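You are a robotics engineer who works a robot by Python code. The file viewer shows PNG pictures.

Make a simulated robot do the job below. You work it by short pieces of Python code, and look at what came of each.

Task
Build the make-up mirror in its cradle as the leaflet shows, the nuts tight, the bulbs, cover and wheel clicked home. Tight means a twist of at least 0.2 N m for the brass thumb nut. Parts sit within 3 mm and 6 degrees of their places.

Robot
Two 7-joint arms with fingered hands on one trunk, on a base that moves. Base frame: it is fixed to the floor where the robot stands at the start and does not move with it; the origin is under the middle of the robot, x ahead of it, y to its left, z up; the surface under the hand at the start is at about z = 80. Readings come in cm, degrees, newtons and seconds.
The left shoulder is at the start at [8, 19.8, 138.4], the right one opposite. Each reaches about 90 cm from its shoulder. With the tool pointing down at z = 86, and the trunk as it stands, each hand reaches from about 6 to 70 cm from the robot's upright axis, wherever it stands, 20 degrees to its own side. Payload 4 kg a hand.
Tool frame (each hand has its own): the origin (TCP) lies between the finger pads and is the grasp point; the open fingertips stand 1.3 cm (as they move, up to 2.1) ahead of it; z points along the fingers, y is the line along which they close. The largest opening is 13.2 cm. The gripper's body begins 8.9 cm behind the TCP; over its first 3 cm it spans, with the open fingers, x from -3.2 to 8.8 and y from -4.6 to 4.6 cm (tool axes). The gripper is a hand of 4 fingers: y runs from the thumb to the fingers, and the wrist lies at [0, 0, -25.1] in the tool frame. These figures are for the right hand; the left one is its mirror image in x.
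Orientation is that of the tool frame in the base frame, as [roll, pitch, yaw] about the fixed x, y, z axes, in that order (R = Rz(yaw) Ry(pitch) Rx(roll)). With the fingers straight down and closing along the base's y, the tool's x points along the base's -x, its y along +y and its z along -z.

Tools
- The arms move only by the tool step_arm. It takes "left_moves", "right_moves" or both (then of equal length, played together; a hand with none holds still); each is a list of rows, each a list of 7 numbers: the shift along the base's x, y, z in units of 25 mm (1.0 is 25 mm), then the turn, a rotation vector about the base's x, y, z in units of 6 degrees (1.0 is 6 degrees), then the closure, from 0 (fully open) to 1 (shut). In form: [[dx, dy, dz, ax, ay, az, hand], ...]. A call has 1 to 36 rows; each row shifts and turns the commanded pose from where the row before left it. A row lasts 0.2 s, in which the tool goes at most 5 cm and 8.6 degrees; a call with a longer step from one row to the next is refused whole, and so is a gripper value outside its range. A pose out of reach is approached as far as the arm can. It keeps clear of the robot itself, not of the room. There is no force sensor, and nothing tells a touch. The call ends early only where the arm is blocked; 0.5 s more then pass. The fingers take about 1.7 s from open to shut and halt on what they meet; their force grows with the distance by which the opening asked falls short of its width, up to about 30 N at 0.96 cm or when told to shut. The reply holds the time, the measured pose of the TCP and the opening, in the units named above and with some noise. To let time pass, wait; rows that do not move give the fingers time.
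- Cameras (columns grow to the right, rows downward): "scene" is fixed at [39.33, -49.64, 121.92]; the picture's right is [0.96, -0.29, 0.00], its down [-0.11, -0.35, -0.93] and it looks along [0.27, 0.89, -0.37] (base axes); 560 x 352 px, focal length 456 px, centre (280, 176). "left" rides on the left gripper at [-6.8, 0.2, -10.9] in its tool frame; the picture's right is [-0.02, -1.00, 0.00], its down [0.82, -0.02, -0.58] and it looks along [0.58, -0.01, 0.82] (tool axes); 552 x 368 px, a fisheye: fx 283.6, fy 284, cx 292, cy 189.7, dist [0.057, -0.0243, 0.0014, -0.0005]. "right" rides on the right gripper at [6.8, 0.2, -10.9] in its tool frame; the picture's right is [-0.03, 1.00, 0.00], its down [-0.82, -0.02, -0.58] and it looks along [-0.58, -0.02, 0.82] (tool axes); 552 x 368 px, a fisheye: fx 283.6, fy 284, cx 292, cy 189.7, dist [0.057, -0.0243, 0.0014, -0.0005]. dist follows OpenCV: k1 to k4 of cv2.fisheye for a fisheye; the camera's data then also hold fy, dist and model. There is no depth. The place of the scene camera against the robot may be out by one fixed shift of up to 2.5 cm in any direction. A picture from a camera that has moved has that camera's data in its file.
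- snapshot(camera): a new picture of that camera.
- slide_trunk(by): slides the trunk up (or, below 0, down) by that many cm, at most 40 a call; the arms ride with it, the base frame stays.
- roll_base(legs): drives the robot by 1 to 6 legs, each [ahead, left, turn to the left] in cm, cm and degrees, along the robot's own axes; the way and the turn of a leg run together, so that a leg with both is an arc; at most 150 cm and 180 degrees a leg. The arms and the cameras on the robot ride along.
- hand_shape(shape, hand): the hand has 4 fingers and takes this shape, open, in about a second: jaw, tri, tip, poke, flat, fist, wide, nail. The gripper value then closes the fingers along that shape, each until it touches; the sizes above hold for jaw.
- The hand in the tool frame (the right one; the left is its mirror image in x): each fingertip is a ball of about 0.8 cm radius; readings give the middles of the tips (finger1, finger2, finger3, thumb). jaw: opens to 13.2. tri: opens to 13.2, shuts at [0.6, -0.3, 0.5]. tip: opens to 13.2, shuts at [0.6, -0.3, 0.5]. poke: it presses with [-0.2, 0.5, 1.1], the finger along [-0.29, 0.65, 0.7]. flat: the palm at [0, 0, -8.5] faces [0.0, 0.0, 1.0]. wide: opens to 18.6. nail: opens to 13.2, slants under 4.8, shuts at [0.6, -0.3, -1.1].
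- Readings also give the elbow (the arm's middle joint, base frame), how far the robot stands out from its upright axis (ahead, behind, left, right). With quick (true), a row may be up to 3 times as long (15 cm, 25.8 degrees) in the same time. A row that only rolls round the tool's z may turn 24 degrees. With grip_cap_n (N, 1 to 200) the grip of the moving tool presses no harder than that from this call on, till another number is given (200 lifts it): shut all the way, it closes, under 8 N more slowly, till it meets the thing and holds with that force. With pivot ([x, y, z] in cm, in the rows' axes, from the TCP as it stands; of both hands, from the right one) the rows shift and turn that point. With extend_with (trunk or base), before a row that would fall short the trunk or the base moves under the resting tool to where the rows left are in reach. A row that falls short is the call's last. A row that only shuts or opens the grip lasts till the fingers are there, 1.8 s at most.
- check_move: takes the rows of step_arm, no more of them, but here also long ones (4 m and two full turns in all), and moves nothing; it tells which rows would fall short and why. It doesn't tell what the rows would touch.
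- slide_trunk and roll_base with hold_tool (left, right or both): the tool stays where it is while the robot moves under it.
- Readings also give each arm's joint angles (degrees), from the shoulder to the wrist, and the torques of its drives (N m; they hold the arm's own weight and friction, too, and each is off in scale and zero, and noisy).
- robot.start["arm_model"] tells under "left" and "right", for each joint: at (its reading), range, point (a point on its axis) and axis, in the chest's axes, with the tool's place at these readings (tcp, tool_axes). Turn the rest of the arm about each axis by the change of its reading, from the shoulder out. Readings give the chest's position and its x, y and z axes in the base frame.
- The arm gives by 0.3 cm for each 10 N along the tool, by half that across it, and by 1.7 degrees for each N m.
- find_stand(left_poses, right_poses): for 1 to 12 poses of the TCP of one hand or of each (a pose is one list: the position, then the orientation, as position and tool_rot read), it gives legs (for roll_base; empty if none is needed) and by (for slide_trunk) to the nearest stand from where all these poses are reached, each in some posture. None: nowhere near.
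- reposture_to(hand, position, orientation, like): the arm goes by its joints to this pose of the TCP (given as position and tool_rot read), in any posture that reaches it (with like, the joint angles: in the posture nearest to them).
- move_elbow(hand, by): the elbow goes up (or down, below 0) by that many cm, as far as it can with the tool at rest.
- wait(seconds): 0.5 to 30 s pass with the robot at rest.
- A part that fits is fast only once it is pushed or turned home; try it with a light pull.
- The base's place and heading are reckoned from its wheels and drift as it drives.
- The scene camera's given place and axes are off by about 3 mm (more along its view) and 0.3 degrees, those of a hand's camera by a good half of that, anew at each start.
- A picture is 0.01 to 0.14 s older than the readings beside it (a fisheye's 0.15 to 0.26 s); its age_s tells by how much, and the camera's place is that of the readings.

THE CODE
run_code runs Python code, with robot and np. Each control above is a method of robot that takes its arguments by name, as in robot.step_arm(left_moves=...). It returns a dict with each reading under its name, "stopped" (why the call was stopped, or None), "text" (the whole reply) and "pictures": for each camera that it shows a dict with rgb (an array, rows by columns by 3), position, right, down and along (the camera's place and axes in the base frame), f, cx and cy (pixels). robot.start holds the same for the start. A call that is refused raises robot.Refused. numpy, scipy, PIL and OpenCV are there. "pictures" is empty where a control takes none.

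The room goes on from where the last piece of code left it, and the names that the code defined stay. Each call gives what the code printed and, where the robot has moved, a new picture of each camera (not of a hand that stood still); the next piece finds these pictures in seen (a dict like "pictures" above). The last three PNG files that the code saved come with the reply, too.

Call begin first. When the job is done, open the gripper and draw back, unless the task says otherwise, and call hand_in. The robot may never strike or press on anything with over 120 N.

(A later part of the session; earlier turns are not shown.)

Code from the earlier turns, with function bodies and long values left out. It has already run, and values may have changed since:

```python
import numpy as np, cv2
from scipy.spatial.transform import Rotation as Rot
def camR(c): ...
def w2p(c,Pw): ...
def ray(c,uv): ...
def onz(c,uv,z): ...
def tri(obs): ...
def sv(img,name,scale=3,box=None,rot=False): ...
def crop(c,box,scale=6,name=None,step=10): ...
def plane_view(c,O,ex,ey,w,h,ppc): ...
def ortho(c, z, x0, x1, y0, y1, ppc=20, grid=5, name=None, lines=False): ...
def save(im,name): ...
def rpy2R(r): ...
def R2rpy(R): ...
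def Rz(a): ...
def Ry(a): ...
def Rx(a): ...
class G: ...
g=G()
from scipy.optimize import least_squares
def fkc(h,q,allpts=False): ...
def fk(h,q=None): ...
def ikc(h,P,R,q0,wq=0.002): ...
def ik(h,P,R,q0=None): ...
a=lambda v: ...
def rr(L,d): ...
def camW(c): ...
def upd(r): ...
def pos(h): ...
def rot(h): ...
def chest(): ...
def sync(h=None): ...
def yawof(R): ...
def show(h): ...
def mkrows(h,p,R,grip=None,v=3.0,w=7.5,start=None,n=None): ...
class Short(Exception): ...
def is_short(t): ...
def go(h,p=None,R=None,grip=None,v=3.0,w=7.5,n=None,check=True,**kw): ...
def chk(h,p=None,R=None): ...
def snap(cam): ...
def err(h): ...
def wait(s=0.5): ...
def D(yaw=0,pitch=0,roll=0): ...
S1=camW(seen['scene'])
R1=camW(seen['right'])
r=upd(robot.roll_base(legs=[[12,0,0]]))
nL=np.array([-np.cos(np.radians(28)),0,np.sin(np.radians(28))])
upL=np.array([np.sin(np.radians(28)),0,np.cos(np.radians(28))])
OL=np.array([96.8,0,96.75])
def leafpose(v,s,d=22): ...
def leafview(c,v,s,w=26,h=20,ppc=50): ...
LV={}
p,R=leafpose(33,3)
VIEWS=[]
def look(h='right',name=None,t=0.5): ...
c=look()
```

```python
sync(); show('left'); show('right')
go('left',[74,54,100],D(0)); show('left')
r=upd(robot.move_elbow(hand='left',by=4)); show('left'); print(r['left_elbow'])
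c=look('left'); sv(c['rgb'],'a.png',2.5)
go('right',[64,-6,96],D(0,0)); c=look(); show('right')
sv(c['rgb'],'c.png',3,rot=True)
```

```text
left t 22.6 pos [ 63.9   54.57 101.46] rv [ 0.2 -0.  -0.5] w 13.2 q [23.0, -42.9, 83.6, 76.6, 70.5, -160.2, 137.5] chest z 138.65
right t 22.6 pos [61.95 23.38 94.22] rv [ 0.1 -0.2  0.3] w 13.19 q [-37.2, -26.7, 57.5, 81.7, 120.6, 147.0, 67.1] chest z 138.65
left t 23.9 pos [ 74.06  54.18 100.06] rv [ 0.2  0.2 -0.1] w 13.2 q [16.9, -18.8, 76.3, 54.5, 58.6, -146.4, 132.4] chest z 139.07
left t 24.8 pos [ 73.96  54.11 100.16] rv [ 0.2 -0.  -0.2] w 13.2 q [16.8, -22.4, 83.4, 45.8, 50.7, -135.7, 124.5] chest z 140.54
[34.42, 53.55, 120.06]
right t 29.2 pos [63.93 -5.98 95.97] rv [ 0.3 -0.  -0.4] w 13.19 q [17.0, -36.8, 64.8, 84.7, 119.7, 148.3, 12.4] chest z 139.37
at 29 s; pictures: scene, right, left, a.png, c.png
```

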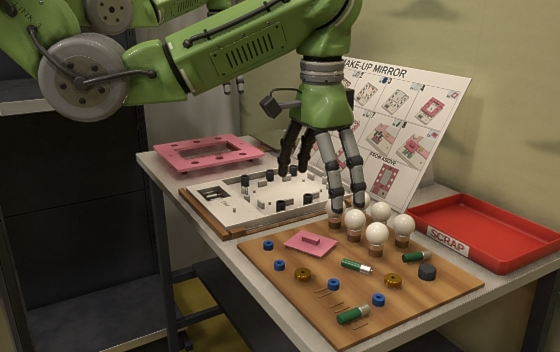

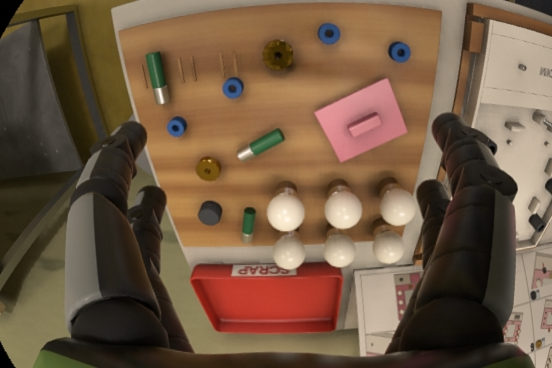

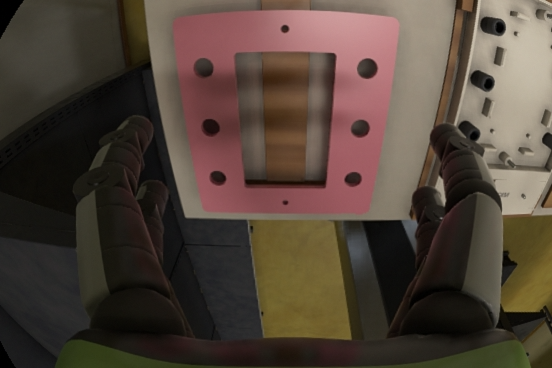

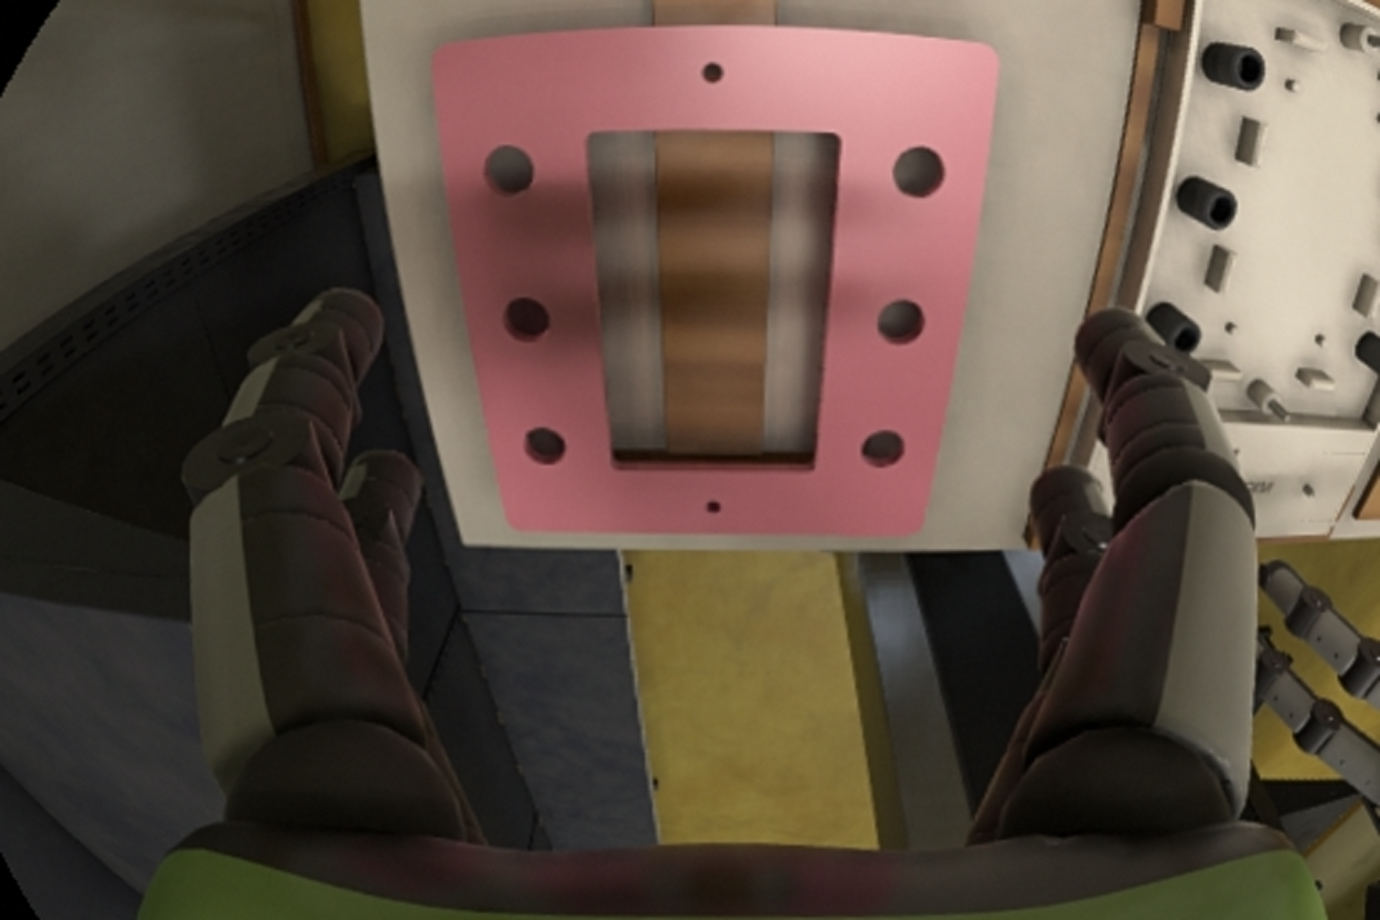

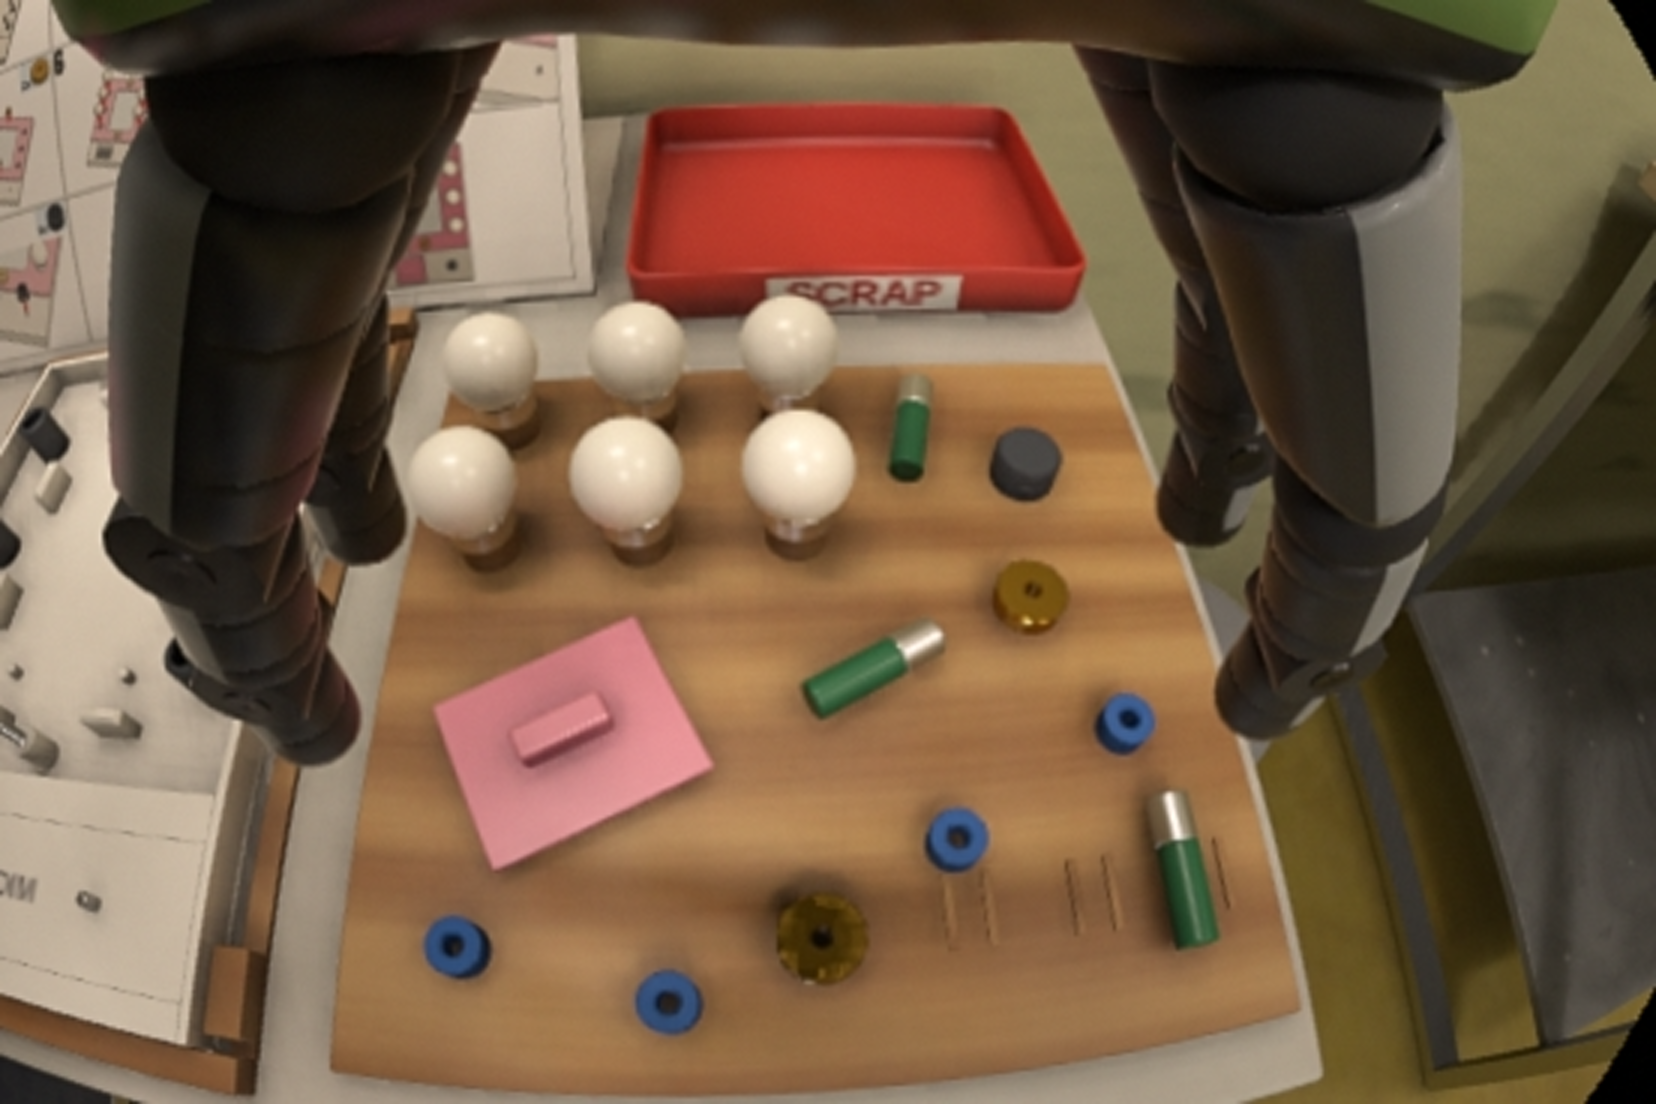

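```python
CAL=[VIEWS[-1]]
for p,R in [([66,-8,95],D(-50)),([68,-10,95],D(-100)),([70,-6,97],D(-140)),([68,-8,100],D(-40,10)),([70,-8,97],D(0,20)),([66,-4,95],D(50)),([68,-2,95],D(100)),([70,-4,97],D(135)),([68,-6,97],D(60,0,0)),([62,-8,93],D(0,-15))]:
    try:
        go('right',p,R); CAL.append(look()); show('right')
    except Short as e: print('short',p,str(e)[:300])
ims=[cv2.resize(c['rgb'],None,fx=0.8,fy=0.8) for c in CAL]
while len(ims)%3: ims.append(ims[0]*0)
save(np.vstack([np.hstack(ims[i:i+3]) for i in range(0,len(ims),3)]),'a.png')
for c in CAL:
    print(c['tR'].T@(c['position']-c['tp']), Rot.from_matrix(camR(c)@c['tR']).as_rotvec(degrees=True))
```

```text
right t 31.4 pos [65.94 -7.94 95.04] rv [  0.01  -0.23 -50.1 ] w 13.19 q [19.0, -24.8, 51.2, 88.1, 116.6, 151.7, 57.2] chest z 139.57
right t 33.8 pos [67.98 -9.92 95.03] rv [  0.   -0.  -99.8] w 13.19 q [21.0, -15.2, 41.5, 88.3, 116.0, 152.7, 104.1] chest z 140.3
right t 35.8 pos [70.08 -5.98 96.9 ] rv [  -0.04    0.12 -140.2 ] w 13.19 q [14.1, -11.5, 39.3, 90.6, 105.1, 164.8, 140.6] chest z 140.47
right t 39.5 pos [67.94 -7.96 99.93] rv [  3.85   9.9  -40.21] w 13.19 q [20.6, -25.6, 82.8, 49.9, 114.6, 158.8, 41.1] chest z 140.47
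right t 41.9 pos [69.93 -7.93 96.85] rv [ 0.1  20.1  -0.02] w 13.19 q [13.8, -9.3, 80.5, 23.5, 111.8, 151.4, 11.5] chest z 140.33
STOPPED: stopped in row 8 (right hand): the arm was blocked (arm near the robot's body); the commanded pose is now the measured one
short [66, -4, 95] stopped in row 8 (right hand): the arm was blocked (arm near the robot's body); the commanded pose is now the measured onetool's z of: [210.0, 0.0]
trunk travel left (down, up): [-79.6, 4.4]
robot x, y, heading: [21.38, 28.34, 11.5]
stands out: [56.2, 27.5, 39.9, 35.1]
chest position: [21.67, 28.17,
STOPPED: stopped in row 3 (right hand): the arm was blocked (arm near the robot's body); the commanded pose is now the measured one
short [68, -2, 95] stopped in row 3 (right hand): the arm was blocked (arm near the robot's body); the commanded pose is now the measured onetool's z of: [210.0, 0.0]
trunk travel left (down, up): [-79.5, 4.5]
robot x, y, heading: [21.38, 28.34, 11.5]
stands out: [56.2, 27.5, 39.9, 34.4]
chest position: [21.69, 28.04,
right t 48.3 pos [69.96 -3.92 97.07] rv [  0.33   0.14 134.9 ] w 13.19 q [10.8, -37.0, 91.2, 52.6, 128.6, 136.3, -107.5] chest z 137.24
right t 51.3 pos [67.83 -6.06 96.99] rv [-0.18 -0.11 60.2 ] w 13.19 q [15.0, -34.8, 79.4, 68.3, 119.8, 148.0, -45.8] chest z 137.02
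right t 53.9 pos [61.92 -8.14 93.16] rv [  0.13 -14.9    0.21] w 13.19 q [28.1, -43.4, 50.4, 106.5, 143.7, 124.7, 19.7] chest z 137.13
[  6.85   0.21 -10.96] [ 27.13  28.03 -88.16]
[  6.78   0.15 -10.89] [ 27.27  28.06 -88.23]
[  6.84   0.04 -10.93] [ 27.34  28.02 -88.27]
[  6.64   0.23 -11.  ] [ 27.38  27.98 -88.36]
[  6.82   0.1  -10.92] [ 27.47  28.13 -88.21]
[  6.91   0.09 -11.03] [ 27.33  28.   -88.28]
[  6.87   0.3  -10.99] [ 27.39  27.88 -88.39]
[  6.89  -0.01 -10.96] [ 27.39  27.95 -88.47]
[  6.77   0.18 -10.98] [ 27.29  28.23 -88.25]
at 54 s; pictures: scene, right, a.png
```

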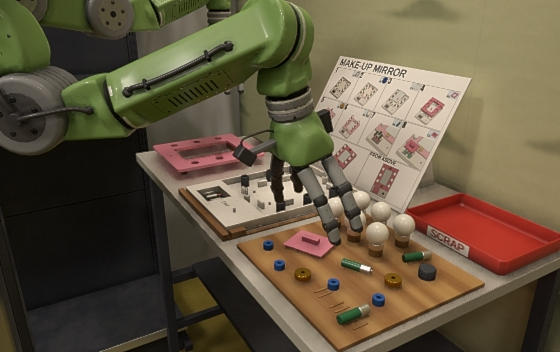

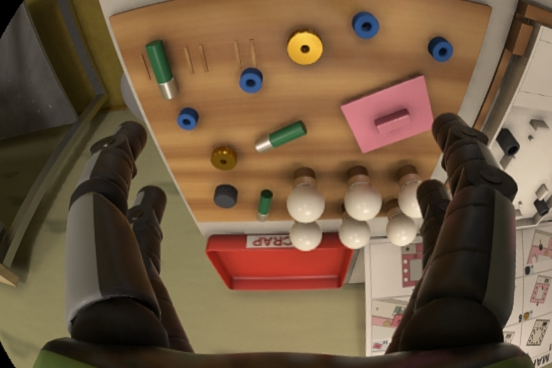

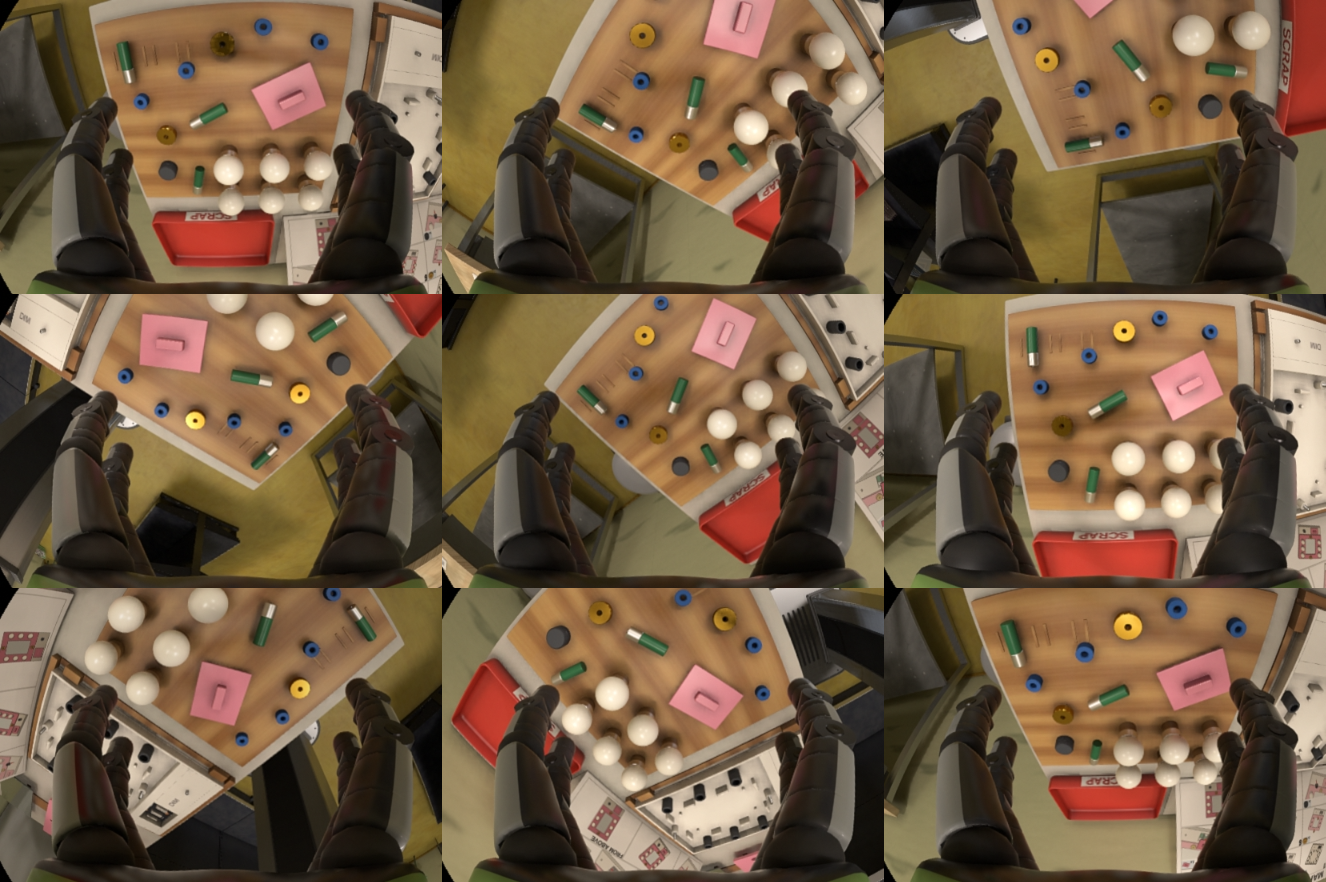

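```python
def blobs(c,kind='blue'):
    a=c['rgb'].astype(float); r,gg,b=a[...,0],a[...,1],a[...,2]
    if kind=='blue': m=((b-r)>15)&(b>40)
    m=m.astype(np.uint8)
    cs,_=cv2.findContours(m,cv2.RETR_EXTERNAL,cv2.CHAIN_APPROX_NONE)
    out=[]
    for k in cs:
        if cv2.contourArea(k)<60: continue
        x,y,w,h=cv2.boundingRect(k)
        if x<=0 or y<=0 or x+w>=552 or y+h>=368: continue
        M=cv2.moments(cv2.convexHull(k)); out.append((M['m10']/M['m00'],M['m01']/M['m00']))
    return out
for i in range(8):
    wait(0.5); c=snap('right'); print(pos('right'),yawof(rot('right')),c['position'],Rot.from_matrix(camR(c)).as_rotvec(degrees=True),np.round(blobs(c)[0],2),g.st['chest position'])
for c in CAL:
    print([onz(c,b,81.8)[:2] for b in blobs(c)])
```

```text
[61.95 -8.16 93.26] [  0.13 -14.9    0.21] [ 52.59  -8.02 102.02] [-98.49 -96.14 -45.38] [187.1  119.01] [21.56, 28.05, 137.13]
[61.93 -8.15 93.26] [  0.13 -14.9    0.21] [ 52.58  -8.02 102.02] [-98.49 -96.14 -45.38] [187.17 119.04] [21.55, 28.05, 137.13]
[61.92 -8.16 93.27] [  0.13 -14.9    0.21] [ 52.56  -8.01 102.03] [-98.49 -96.13 -45.39] [187.13 119.02] [21.53, 28.05, 137.13]
[61.93 -8.15 93.27] [  0.13 -14.9    0.21] [ 52.57  -8.02 102.03] [-98.48 -96.14 -45.39] [187.08 119.01] [21.55, 28.05, 137.13]
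[61.94 -8.16 93.26] [  0.13 -14.9    0.21] [ 52.58  -8.02 102.02] [-98.49 -96.14 -45.38] [187.06 119.11] [21.55, 28.05, 137.13]
[61.93 -8.15 93.26] [  0.13 -14.9    0.21] [ 52.58  -8.02 102.02] [-98.49 -96.14 -45.38] [187.11 119.05] [21.54, 28.05, 137.13]
[61.93 -8.15 93.26] [  0.13 -14.9    0.21] [ 52.58  -8.02 102.02] [-98.49 -96.14 -45.38] [187.12 119.02] [21.54, 28.05, 137.13]
[61.94 -8.16 93.26] [  0.13 -14.9    0.21] [ 52.58  -8.02 102.02] [-98.49 -96.14 -45.38] [187.12 119.01] [21.55, 28.05, 137.13]
[array([ 66.76, -17.49]), array([ 63.37, -11.28]), array([60.24,  3.65]), array([58.88, -2.71])]
[array([ 66.82, -17.14]), array([ 63.44, -10.98])]
[array([ 66.99, -17.02]), array([ 63.59, -10.77]), array([59.05, -2.18])]
[array([ 67.31, -17.24]), array([ 63.89, -11.01]), array([59.4 , -2.36]), array([60.79,  4.01])]
[array([ 66.82, -17.4 ]), array([ 63.46, -11.13]), array([58.96, -2.54])]
[array([ 66.88, -17.7 ]), array([ 63.44, -11.43]), array([60.26,  3.66]), array([58.86, -2.78])]
[array([60.91,  3.63]), array([59.5 , -2.73]), array([ 64.01, -11.38])]
[array([60.59,  3.26]), array([59.21, -3.07]), array([ 63.76, -11.65])]
[array([ 66.71, -17.59]), array([ 63.34, -11.39]), array([60.19,  3.51]), array([58.85, -2.85])]
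at 58 s; pictures: scene
```

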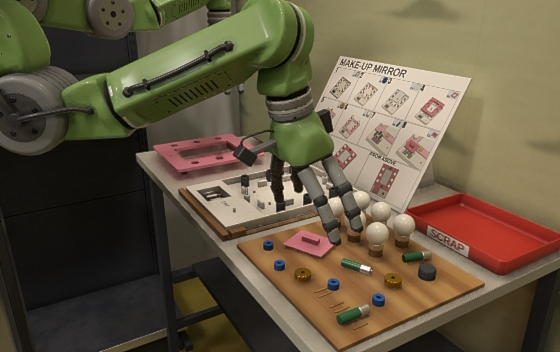

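```python
lib4=r'''
from scipy.ndimage import map_coordinates, gaussian_filter
CAM0={'right':(np.array([6.8,0.2,-10.9]),np.array([[-0.0261,0.9997,0.0013],[-0.8161,-0.0206,-0.5775],[-0.5773,-0.0162,0.8164]]))}
def fimg(c):
    if 'F' not in c: c['F']=c['rgb'].astype(np.float32)
    return c['F']
def samp(img,uv):
    sh=uv.shape[:-1]; u=uv.reshape(-1,2).astype(np.float64)
    return np.stack([map_coordinates(img[...,k],[u[:,1],u[:,0]],order=1,mode='nearest') for k in range(img.shape[2])],-1).reshape(sh+(img.shape[2],))
def edges(c,uv,nrm,rng=3,wv=None,minq=6,prior=None):
    # strongest edge along the normal; wv: colour weights with sign (value rises along normal), None: any
    s=np.arange(-rng-1,rng+1.01,0.25)
    P=uv[:,None,:]+s[None,:,None]*nrm[:,None,:]
    tg=np.stack([-nrm[:,1],nrm[:,0]],-1)[:,None,:]
    I=fimg(c); V=(samp(I,P)+samp(I,P+0.6*tg)+samp(I,P-0.6*tg))/3
    dV=(V[:,6:]-V[:,:-6])/1.5; ss=s[3:-3]
    Gm=np.linalg.norm(dV,axis=-1) if wv is None else dV@np.asarray(wv,float)
    Gp=Gm*(np.exp(-0.5*(ss/prior)**2) if prior else 1)
    k=np.argmax(Gp[:,1:-1],1)+1; i=np.arange(len(k))
    # centroid around the peak
    W=np.clip(Gm-0.6*Gm[i,k][:,None],0,None)*(np.abs(ss[None,:]-ss[k][:,None])<=1.3)
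    off=(W*ss).sum(1)/np.maximum(W.sum(1),1e-6)
    ok=(Gm[i,k]>minq)&(k>1)&(k<len(ss)-2)&(uv[:,0]>3)&(uv[:,1]>3)&(uv[:,0]<I.shape[1]-4)&(uv[:,1]<I.shape[0]-4)
    if c.get('mask') is not None:
        ui=np.clip(np.round(uv).astype(int),0,[I.shape[1]-1,I.shape[0]-1]); ok&=~c['mask'][ui[:,1],ui[:,0]]
    return uv+off[:,None]*nrm,ok
def basis(a):
    a=np.asarray(a,float);a=a/np.linalg.norm(a); e=np.array([1.,0,0]) if abs(a[0])<0.8 else np.array([0,1.,0])
    x=e-a*(a@e);x/=np.linalg.norm(x);return x,np.cross(a,x),a
# each shape gives 3D points and 3D points a bit outside
def sh_circle(C,r,n=32,a=(0,0,1),arc=None):
    x,y,a=basis(a); t=np.linspace(0,2*np.pi,n,endpoint=False) if arc is None else np.radians(np.linspace(arc[0],arc[1],n))
    d=np.cos(t)[:,None]*x+np.sin(t)[:,None]*y; T=np.cross(a,d)
    return np.asarray(C)+r*d,T,d
def sh_sphere(cp,C,r,n=36):
    v=np.asarray(C)-cp; L=np.linalg.norm(v); x,y,a=basis(v)
    return sh_circle(np.asarray(C)-a*r*r/L,r*np.sqrt(1-r*r/L/L),n,a)
def sh_cyl(cp,C,r,h,n=14,a=(0,0,1),parts='tb'):
    # C = centre of the top; far arc of the top and near arc of the bottom
    x,y,a=basis(a); v=cp-np.asarray(C); az=np.degrees(np.arctan2(v@y,v@x)); o=[]
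    if 't' in parts: o.append(sh_circle(C,r,n,a,(az+95,az+265)))
    if 'b' in parts: o.append(sh_circle(np.asarray(C)-h*a,r,n,a,(az-75,az+75)))
    if 'n' in parts: o.append(sh_circle(C,r,n,a,(az-75,az+75)))
    return tuple(np.vstack([k[i] for k in o]) for i in range(3))
def sh_line(A,B,out,n=12,m=0.08):
    A=np.asarray(A,float);B=np.asarray(B,float);t=np.linspace(m,1-m,n)[:,None]; T=(B-A)/np.linalg.norm(B-A)
    return A+t*(B-A),np.tile(T,(n,1)),np.tile(np.asarray(out,float),(n,1))
def sh_rect(C,yaw,lx,ly,n=10,R=None,sides=(0,1,2,3),m=0.08):
    R=Rz(yaw) if R is None else R; k=[np.asarray(C)+R@np.array([a*lx/2,b*ly/2,0]) for a,b in [(1,-1),(1,1),(-1,1),(-1,-1)]]
    outs=[R[:,0],R[:,1],-R[:,0],-R[:,1]]
    o=[sh_line(k[i],k[(i+1)%4],outs[i],n,m) for i in sides]
    return tuple(np.vstack([q[i] for q in o]) for i in range(3))
def proj_sh(c,sh):
    P,T,O=sh; uv=w2p(c,P); t=w2p(c,P+0.01*T)-uv; t/=np.maximum(np.linalg.norm(t,axis=1,keepdims=True),1e-9)
    n=np.stack([t[:,1],-t[:,0]],-1); o=w2p(c,P+0.01*O)-uv
    return uv,n*np.where((n*o).sum(1)>=0,1,-1)[:,None]
def fit(model,x0,rngs=(4,2.5,1.5),fs=0.3,prior=None,minq=6,verbose=False):
    # model(x) -> list of (cam, shape, colour weights)
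    x=np.array(x0,float)
    for rng in rngs:
        M=[]
        for c,sh,wv in model(x):
            uv,n=proj_sh(c,sh); e,ok=edges(c,uv,n,rng,wv,minq); M.append((e,n,ok))
        def f(x):
            r=[((w2p(c,sh[0])-e)*n).sum(1)[ok] for (c,sh,wv),(e,n,ok) in zip(model(x),M)]
            if prior is not None: r.append(np.atleast_1d(prior(x)))
            return np.concatenate(r)
        s=least_squares(f,x,loss='cauchy',f_scale=fs*max(1,rng/2),max_nfev=30,x_scale='jac'); x=s.x
    r=s.fun; g.lastM=M
    try: g.sd=np.sqrt(np.diag(np.linalg.inv(s.jac.T@s.jac)))*0.3
    except Exception: g.sd=None
    g.q=(len(r),round(float(np.median(np.abs(r))),2),round(float((np.abs(r)<0.6).mean()),2))
    if verbose: print('n, med, inl',g.q)
    return x
def overlay(c,shapes,box=None,scale=8,name=None,pad=12,pts=None,rot=False):
    U=[w2p(c,s[0] if isinstance(s,tuple) else s).reshape(-1,2) for s in shapes]
    if box is None:
        A=np.vstack(U); box=(*(A.min(0)-pad),*(A.max(0)+pad))
    x0,y0,x1,y1=[int(v) for v in box]; x0=max(0,x0);y0=max(0,y0)
    im=crop(c,(x0,y0,x1,y1),scale)
    cols=[(255,0,0),(0,255,0),(0,200,255),(255,0,255)]
    for j,u in enumerate(U):
        for p in u: cv2.circle(im,(int((p[0]-x0+.5)*scale),int((p[1]-y0+.5)*scale)),1,cols[j%4],-1)
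    if name: save(im,name)
    return im
def tile(ims,cols=3):
    h=max(i.shape[0] for i in ims);w=max(i.shape[1] for i in ims)
    ims=[np.pad(i,((0,h-i.shape[0]+2),(0,w-i.shape[1]+2),(0,0))) for i in ims]
    while len(ims)%cols: ims.append(ims[0]*0)
    return np.vstack([np.hstack(ims[i:i+cols]) for i in range(0,len(ims),cols)])
def withpose(c,p,Rc):
    fimg(c); d=dict(c); d['position']=p; d['right'],d['down'],d['along']=Rc; return d
def camR(c): return np.array([c['right'],c['down'],c['along']],float)
'''
open('lib4.py','w').write(lib4); exec(lib4)
# hand mask for the open jaw
st=np.stack([c['rgb'].astype(float) for c in CAL]); mx=st.max(-1)
dark=(np.median(mx,0)<125)&(st.std(0).max(-1)<22)
dark=cv2.morphologyEx(dark.astype(np.uint8),cv2.MORPH_CLOSE,np.ones((9,9)));dark=cv2.morphologyEx(dark,cv2.MORPH_OPEN,np.ones((7,7)))
MJ=cv2.dilate(dark,np.ones((13,13)))>0
save((MJ*255).astype(np.uint8),'a.png')
A=np.array([c['tR'].T@(c['position']-c['tp']) for c in CAL]).mean(0); Rm=Rot.from_matrix([camR(c)@c['tR'] for c in CAL]).mean().as_matrix()
CAM0['right']=(A,Rm); print(A,Rm)
# first: point bundle with pad centroids
pads0=np.array([[67,-17.3],[63.6,-11.1],[59.1,-2.6],[60.5,3.7]])
obs=[]
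for i,c in enumerate(CAL):
    for b in blobs(c):
        p=onz(c,b,81.8)[:2]; j=np.argmin(np.linalg.norm(pads0-p,axis=1)); obs.append((i,j,b))
def camcorr(c,x,src):
    A,Rm=CAM0['right']
    if src=='cam': tR=(Rm.T@camR(c)).T; tp=c['position']-tR@A
    elif src=='tool': tR=c['tR'];tp=c['tp']
    else:
        tR1=(Rm.T@camR(c)).T; tR=Rot.from_matrix([tR1,c['tR']]).mean().as_matrix(); tp=(c['position']-tR1@A+c['tp'])/2
    return withpose(c,tp+tR@(A+x[:3]),Rot.from_rotvec(x[3:6],degrees=True).as_matrix()@Rm@tR.T)
for src in ['cam','tool','avg']:
    def f(x):
        cs=[camcorr(c,x,src) for c in CAL]; X=x[6:].reshape(4,3)
        return np.concatenate([w2p(cs[i],X[j])-b for i,j,b in obs]+[x[:3]/0.2*0.5,x[3:6]/0.2*0.5])
    s=least_squares(f,np.r_[np.zeros(6),np.c_[pads0,[81.8]*4].ravel()]); print(src,s.x[:6],s.x[6:].reshape(4,3),np.sqrt((s.fun**2).mean()))
```

```text
[  6.82   0.14 -10.96] [[-0.03  1.   -0.  ]
 [-0.82 -0.02 -0.58]
 [-0.58 -0.01  0.82]]
cam [-0.43  0.24  0.14 -0.12  0.25 -0.13] [[ 67.11 -17.44  81.66]
 [ 63.74 -11.19  81.74]
 [ 59.27  -2.62  81.77]
 [ 60.66   3.72  81.71]] 0.5160513103923485
tool [-0.22  0.21  0.03  0.07  0.02  0.12] [[ 67.2  -17.54  81.38]
 [ 63.73 -11.2   81.43]
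 [ 59.14  -2.51  81.44]
 [ 60.52   3.96  81.39]] 0.44830353682411095
avg [-0.33  0.23  0.1  -0.03  0.13  0.  ] [[ 67.16 -17.49  81.52]
 [ 63.74 -11.2   81.59]
 [ 59.21  -2.57  81.61]
 [ 60.59   3.84  81.55]] 0.3908386914179219
at 58 s; pictures: a.png
```

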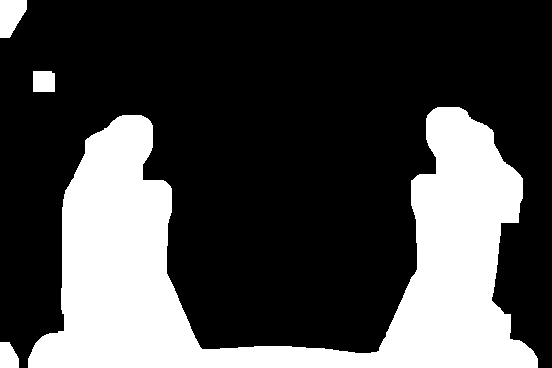

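```python
MJ[60:100,25:60]=False
for c in VIEWS:
    if c['hand']=='right': c['mask']=MJ
xc=s.x[:6].copy()
CS=[camcorr(c,xc,'avg') for c in CAL]
WB=np.array([0.7,0.2,-0.7])  # blue -> wood
PADS=[]
for j in range(4):
    x=fit(lambda x:[(c,sh_cyl(c['position'],x[:3],x[3],x[4]),WB) for c in CS],[*s.x[6+3*j:8+3*j],82.1,0.9,1.0]); print(x,g.q); PADS.append(x)
WW=np.array([0,-0.4,-0.9])
c0=CS[0]; bp=[(286,212),(343,209),(397,207),(289,251),(339,249),(388,247)]
c5=CS[5]
print(tri([(c0,(285.5,211.5)),(c5,((1128-884)/0.8,(458-294)/0.8))]))
zb=tri([(c0,(285.5,211.5)),(c5,((1128-884)/0.8,(458-294)/0.8))])[0][2]
BULBS=[]
for b in bp:
    x=fit(lambda x:[(c,sh_sphere(c['position'],x[:3],x[3]),WW) for c in CS],[*onz(c0,b,zb),1.75],minq=15); print(x,g.q); BULBS.append(x)
k=onz(c0,[(552-436/3,368-710/3),(552-634/3,368-617/3),(552-712/3,368-765/3),(552-497/3,368-869/3)],81.4); print(k,k.mean(0))
cov=fit(lambda x:[(c,sh_rect(x[:3],x[3],x[4],x[5]),np.array([0,0,-1.])) for c in CS],[*k.mean(0),27,5.7,7.2]); print(cov,g.q)
save(tile([overlay(c,[sh_cyl(c['position'],p[:3],p[3],p[4]) for p in PADS]+[sh_sphere(c['position'],p[:3],p[3]) for p in BULBS]+[sh_rect(cov[:3],*cov[3:])],(100,0,460,280),3) for c in (CS[0],CS[6])],2),'a.png')
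```

```text
[ 67.17 -17.44  81.88   0.89   1.01] (213, 0.23, 0.85)
[ 63.76 -11.19  81.88   0.88   0.98] (250, 0.27, 0.92)
[59.21 -2.57 81.92  0.87  1.09] (219, 0.3, 0.86)
[60.59  3.83 81.91  0.87  1.1 ] (168, 0.2, 0.83)
(array([75.64, -6.83, 84.73]), [array([-0.21, -0.03]), array([0.23, 0.04])])
<string>:37: RuntimeWarning: invalid value encountered in sqrt
[75.67 -6.84 84.78  1.89] (296, 0.25, 0.88)
[75.56 -1.02 84.8   1.9 ] (240, 0.24, 0.83)
[75.45  4.82 84.85  1.9 ] (170, 0.28, 0.8)
[81.67 -6.75 84.81  1.88] (193, 0.22, 0.9)
[81.55 -0.95 84.83  1.88] (149, 0.24, 0.81)
[81.5   4.97 84.78  1.9 ] (109, 0.25, 0.84)
[[68.52  5.68 81.4 ]
 [72.03 -0.97 81.4 ]
 [66.6  -3.72 81.4 ]
 [63.19  2.89 81.4 ]] [67.59  0.97 81.4 ]
[67.49  0.92 81.47 27.01  6.17  7.55] (308, 0.25, 0.89)
at 58 s; pictures: none, as the robot has not moved
```

```python
CR=[VIEWS[0],VIEWS[1]]
for p,R in [([70,10,96],D(0)),([68,22,92],D(-45)),([74,24,93],D(-90)),([72,23,94],D(0,12)),([70,22,92],D(50)),([73,22,93],D(100)),([74,23,90],D(0)),([66,24,89],D(0,10))]:
    try:
        go('right',p,R); c=look(); c['mask']=MJ; CR.append(c); show('right')
    except Short as e: print('short',p,str(e)[:300])
save(tile([cv2.resize(c['rgb'],None,fx=0.8,fy=0.8) for c in CR]),'a.png')
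sv(CR[-1]['rgb'],'b.png',3,rot=True)
sv(CR[-2]['rgb'],'c.png',3,rot=True)
```

```text
STOPPED: stopped in row 1 (right hand): the arm was blocked (arm near the robot's body); the commanded pose is now the measured one
short [70, 10, 96] stopped in row 1 (right hand): the arm was blocked (arm near the robot's body); the commanded pose is now the measured onetool's z of: [160.0, 0.0]
trunk travel left (down, up): [-78.1, 5.9]
robot x, y, heading: [21.38, 28.34, 11.5]
stands out: [56.2, 27.5, 39.9, 39.0]
chest position: [21.55, 28.05,
STOPPED: stopped in row 1 (right hand): the arm was blocked (arm near the robot's body); the commanded pose is now the measured one
short [68, 22, 92] stopped in row 1 (right hand): the arm was blocked (arm near the robot's body); the commanded pose is now the measured onetool's z of: [160.0, 0.0]
trunk travel left (down, up): [-78.1, 5.9]
robot x, y, heading: [21.38, 28.34, 11.5]
stands out: [56.2, 27.5, 39.9, 39.0]
chest position: [21.55, 28.05,
STOPPED: stopped in row 1 (right hand): the arm was blocked (arm near the robot's body); the commanded pose is now the measured one
short [74, 24, 93] stopped in row 1 (right hand): the arm was blocked (arm near the robot's body); the commanded pose is now the measured onetool's z of: [160.0, 0.0]
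trunk travel left (down, up): [-78.1, 5.9]
robot x, y, heading: [21.38, 28.34, 11.5]
stands out: [56.2, 27.5, 39.9, 39.0]
chest position: [21.55, 28.05,
STOPPED: stopped in row 1 (right hand): the arm was blocked (arm near the robot's body); the commanded pose is now the measured one
short [72, 23, 94] stopped in row 1 (right hand): the arm was blocked (arm near the robot's body); the commanded pose is now the measured onetool's z of: [160.0, 0.0]
trunk travel left (down, up): [-78.1, 5.9]
robot x, y, heading: [21.38, 28.34, 11.5]
stands out: [56.2, 27.5, 39.9, 39.0]
chest position: [21.55, 28.05,
STOPPED: stopped in row 1 (right hand): the arm was blocked (arm near the robot's body); the commanded pose is now the measured one
short [70, 22, 92] stopped in row 1 (right hand): the arm was blocked (arm near the robot's body); the commanded pose is now the measured onetool's z of: [160.0, 0.0]
trunk travel left (down, up): [-78.1, 5.9]
robot x, y, heading: [21.38, 28.34, 11.5]
stands out: [56.2, 27.5, 39.9, 39.0]
chest position: [21.54, 28.05,
STOPPED: stopped in row 1 (right hand): the arm was blocked (arm near the robot's body); the commanded pose is now the measured one
short [73, 22, 93] stopped in row 1 (right hand): the arm was blocked (arm near the robot's body); the commanded pose is now the measured onetool's z of: [160.0, 0.0]
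trunk travel left (down, up): [-78.1, 5.9]
robot x, y, heading: [21.38, 28.34, 11.5]
stands out: [56.2, 27.5, 39.9, 39.0]
chest position: [21.54, 28.05,
STOPPED: stopped in row 1 (right hand): the arm was blocked (arm near the robot's body); the commanded pose is now the measured one
short [74, 23, 90] stopped in row 1 (right hand): the arm was blocked (arm near the robot's body); the commanded pose is now the measured onetool's z of: [160.0, 0.0]
trunk travel left (down, up): [-78.1, 5.9]
robot x, y, heading: [21.38, 28.34, 11.5]
stands out: [56.2, 27.5, 39.9, 39.0]
chest position: [21.54, 28.05,
STOPPED: stopped in row 1 (right hand): the arm was blocked (arm near the robot's body); the commanded pose is now the measured one
short [66, 24, 89] stopped in row 1 (right hand): the arm was blocked (arm near the robot's body); the commanded pose is now the measured onetool's z of: [160.0, 0.0]
trunk travel left (down, up): [-78.1, 5.9]
robot x, y, heading: [21.38, 28.34, 11.5]
stands out: [56.2, 27.5, 39.9, 39.0]
chest position: [21.54, 28.05,
at 62 s; pictures: scene, a.png, b.png, c.png
```

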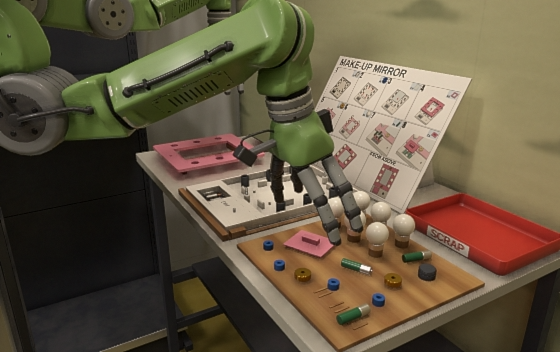

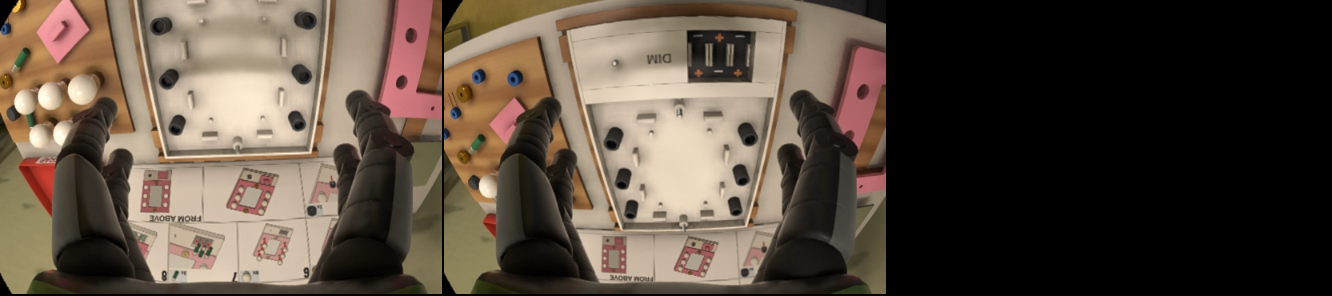

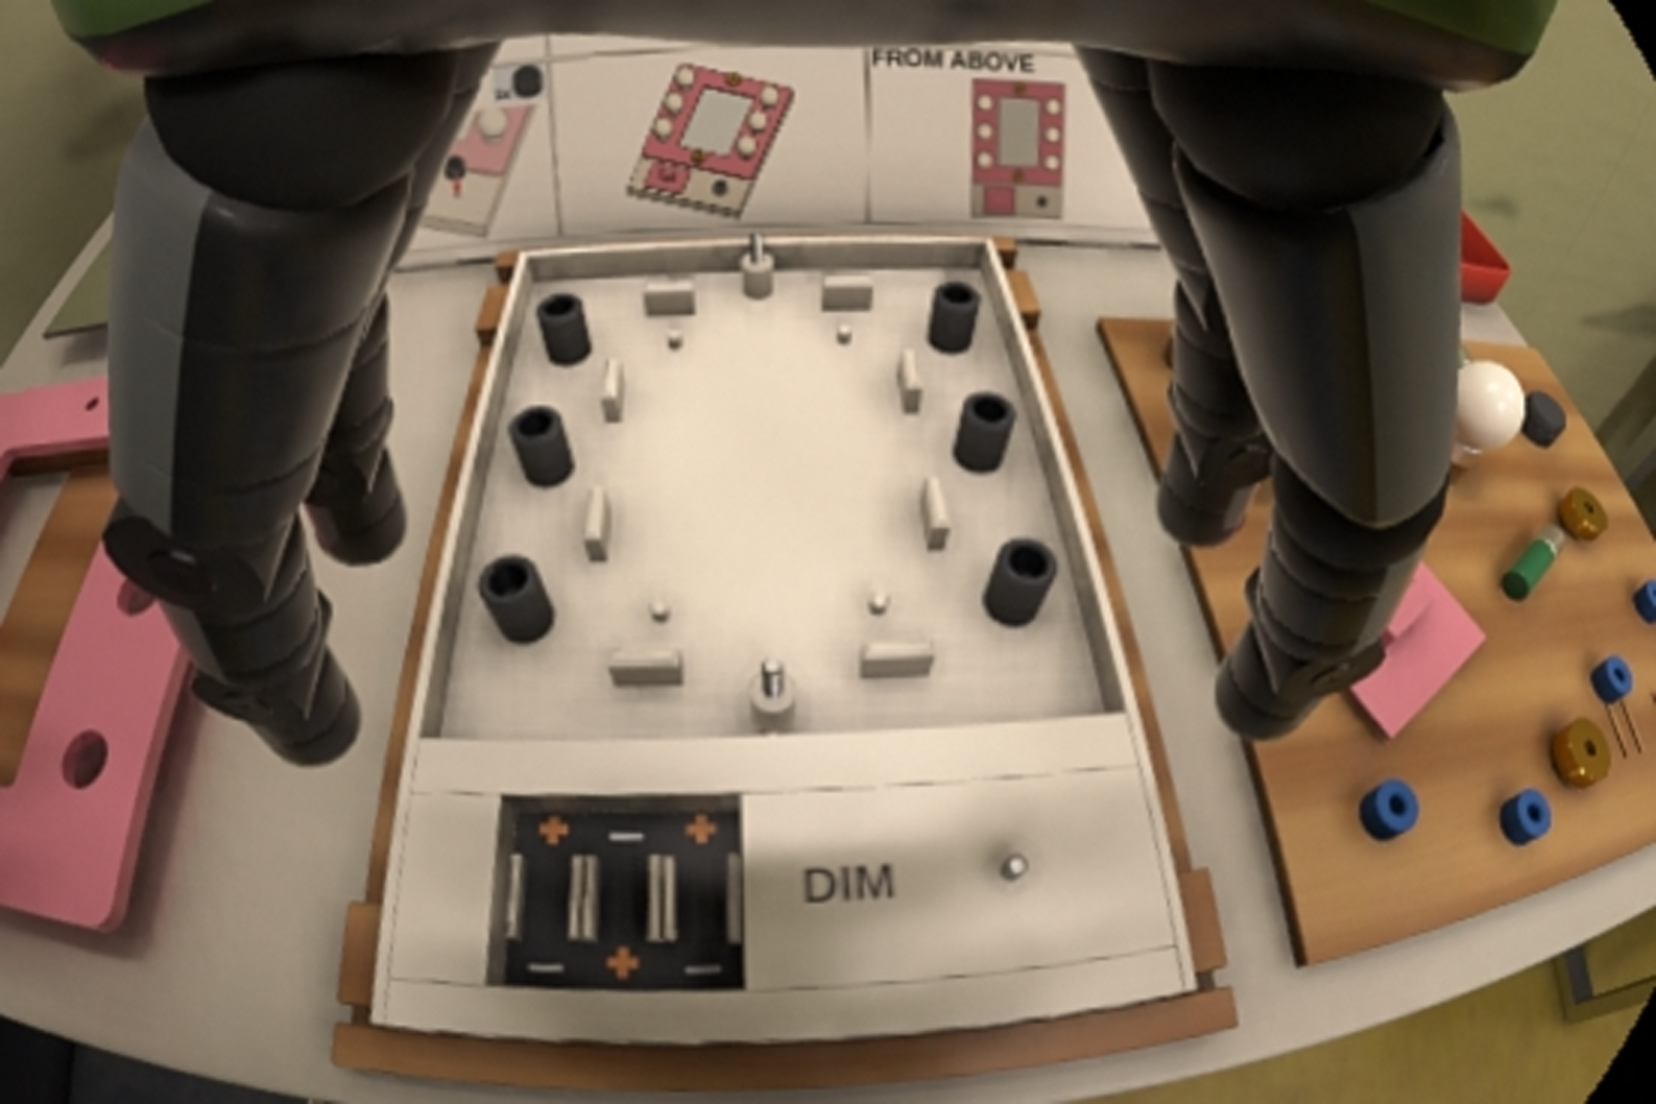

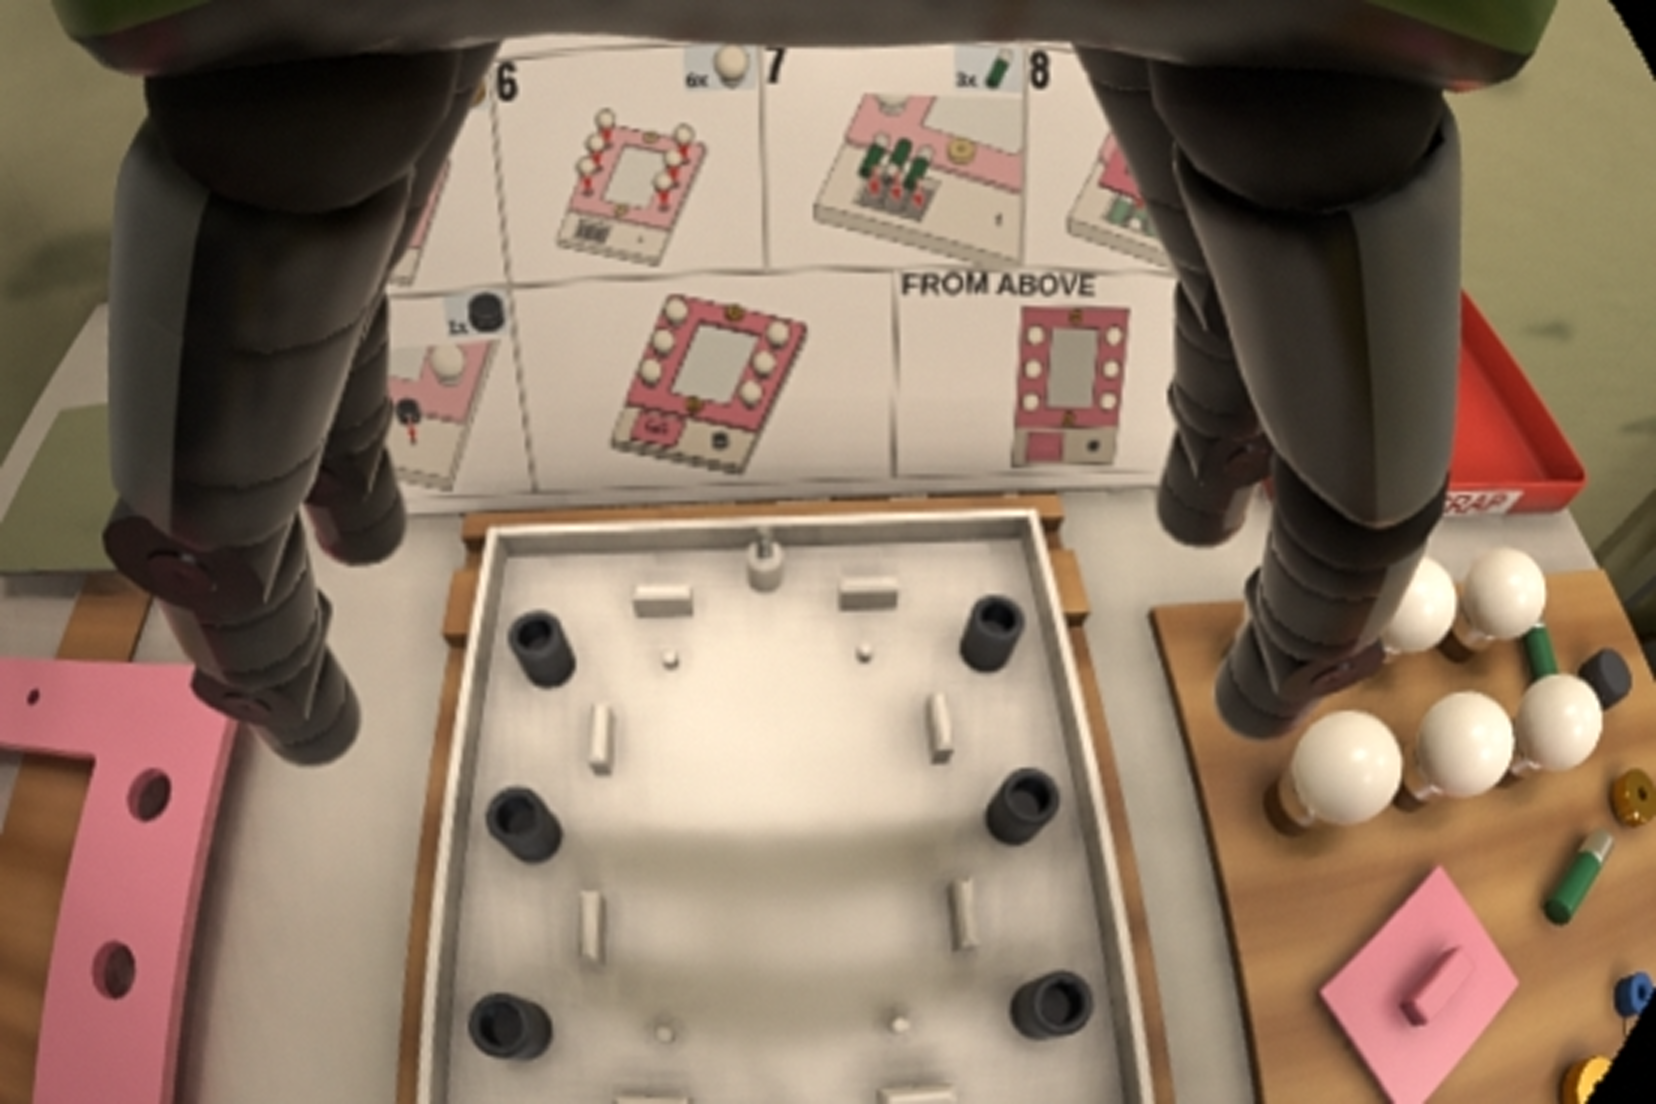

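```python
r=upd(robot.roll_base(legs=[[-4,0,0]],hold_tool='right')); sync(); show('right'); show('left'); print(r['text'][-500:])
```

```text
right t 63.7 pos [61.93 -8.16 93.23] rv [  0.13 -14.9    0.21] w 13.19 q [24.1, -35.9, 50.4, 99.9, 142.2, 125.6, 22.9] chest z 137.1
left t 63.7 pos [ 69.97  54.06 100.22] rv [ 0.3 -0.1 -0.2] w 13.2 q [16.8, -22.8, 89.9, 42.6, 54.7, -141.3, 128.4] chest z 137.1
[[1.84, 7.42, 0.46], [-1.82, 7.37, 0.48], [-1.78, -7.39, 0.46], [1.78, -7.38, 0.49]]
right_joint angles: [24.1, -35.9, 50.4, 99.9, 142.2, 125.6, 22.9]
right_joint torques: [1.09, 3.9, 8.06, 7.57, 0.12, -0.24, -0.38]
right_elbow: [27.21, 9.93, 108.03]
trunk travel left (down, up): [-78.1, 5.9]
robot x, y, heading: [17.45, 27.42, 11.5]
stands out: [56.3, 27.5, 39.9, 39.0]
chest position: [17.78, 27.28, 137.1]
chest axes: [[0.9801, 0.1985, -0.002], [-0.1985, 0.9801, -0.0001], [0.0019, 0.0005, 1.0]]
at 64 s; pictures: scene, left
```

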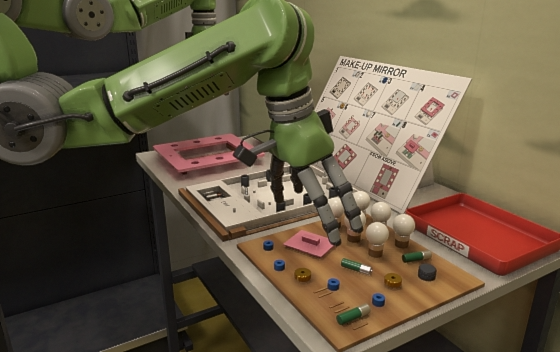

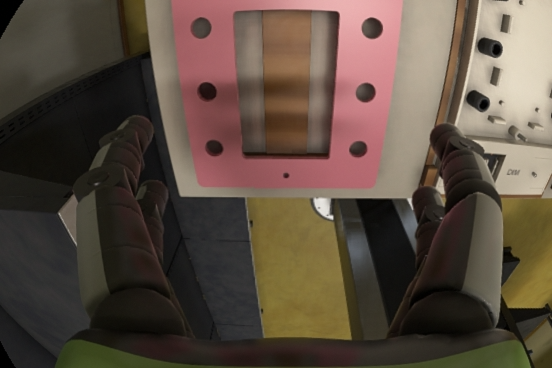

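```python
r=upd(robot.slide_trunk(by=3)); sync()
CB=[]
go('right',[67,-4,94],D(0)); c=look(); c['mask']=MJ; CB.append(c); show('right')
CR=[]
for p,R in [([70,10,96],D(0)),([68,22,92],D(-45)),([74,24,93],D(-90)),([72,23,94],D(0,12)),([70,22,92],D(50)),([73,22,93],D(100)),([74,23,90],D(0)),([66,24,89],D(0,10))]:
    go('right',p,R); c=look(); c['mask']=MJ; CR.append(c); show('right')
save(tile([cv2.resize(c['rgb'],None,fx=0.8,fy=0.8) for c in CR]),'a.png')
sv(CR[-1]['rgb'],'b.png',3,rot=True)
sv(CR[-2]['rgb'],'c.png',3,rot=True)
```

```text
right t 66.4 pos [66.92 -3.92 93.91] rv [-0.2 -0.2  0.2] w 13.19 q [10.5, -20.2, 54.8, 74.8, 125.9, 140.1, 24.7] chest z 140.05
right t 68.5 pos [69.81 10.13 96.29] rv [ 0.   0.2 -0.1] w 13.19 q [-10.5, -12.5, 53.2, 71.6, 120.6, 147.2, 40.4] chest z 140.1
right t 71.4 pos [67.7  21.9  92.02] rv [  0.11  -0.27 -45.  ] w 13.19 q [-27.5, -0.3, 29.9, 80.0, 125.3, 140.8, 107.3] chest z 140.1
right t 73.5 pos [73.98 23.83 93.12] rv [ -0.31  -0.16 -90.2 ] w 13.19 q [-26.2, 17.2, 18.2, 72.3, 127.4, 137.9, 153.4] chest z 140.07
right t 76.9 pos [71.92 22.79 94.08] rv [-0.09 11.9  -0.09] w 13.19 q [-23.6, 15.3, 35.4, 51.4, 124.2, 148.5, 53.9] chest z 140.07
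right t 79.3 pos [70.03 21.74 92.08] rv [-0.09 -0.04 50.1 ] w 13.19 q [-26.0, -2.7, 42.9, 64.2, 131.8, 131.6, 17.3] chest z 140.53
right t 81.7 pos [72.94 21.93 93.09] rv [-0.01  0.16 99.9 ] w 13.19 q [-24.5, 1.7, 47.1, 53.5, 134.1, 128.1, -31.8] chest z 140.53
right t 85.3 pos [73.99 22.6  90.22] rv [ 0.  -0.1  0.1] w 13.19 q [-24.9, 11.4, 27.6, 61.6, 136.0, 125.3, 70.2] chest z 140.59
right t 87.0 pos [66.05 23.57 89.1 ] rv [-0.21 10.    0.12] w 13.19 q [-27.9, 3.4, 32.9, 63.4, 131.4, 139.2, 65.1] chest z 140.59
at 87 s; pictures: scene, right, left, a.png, b.png, c.png
```

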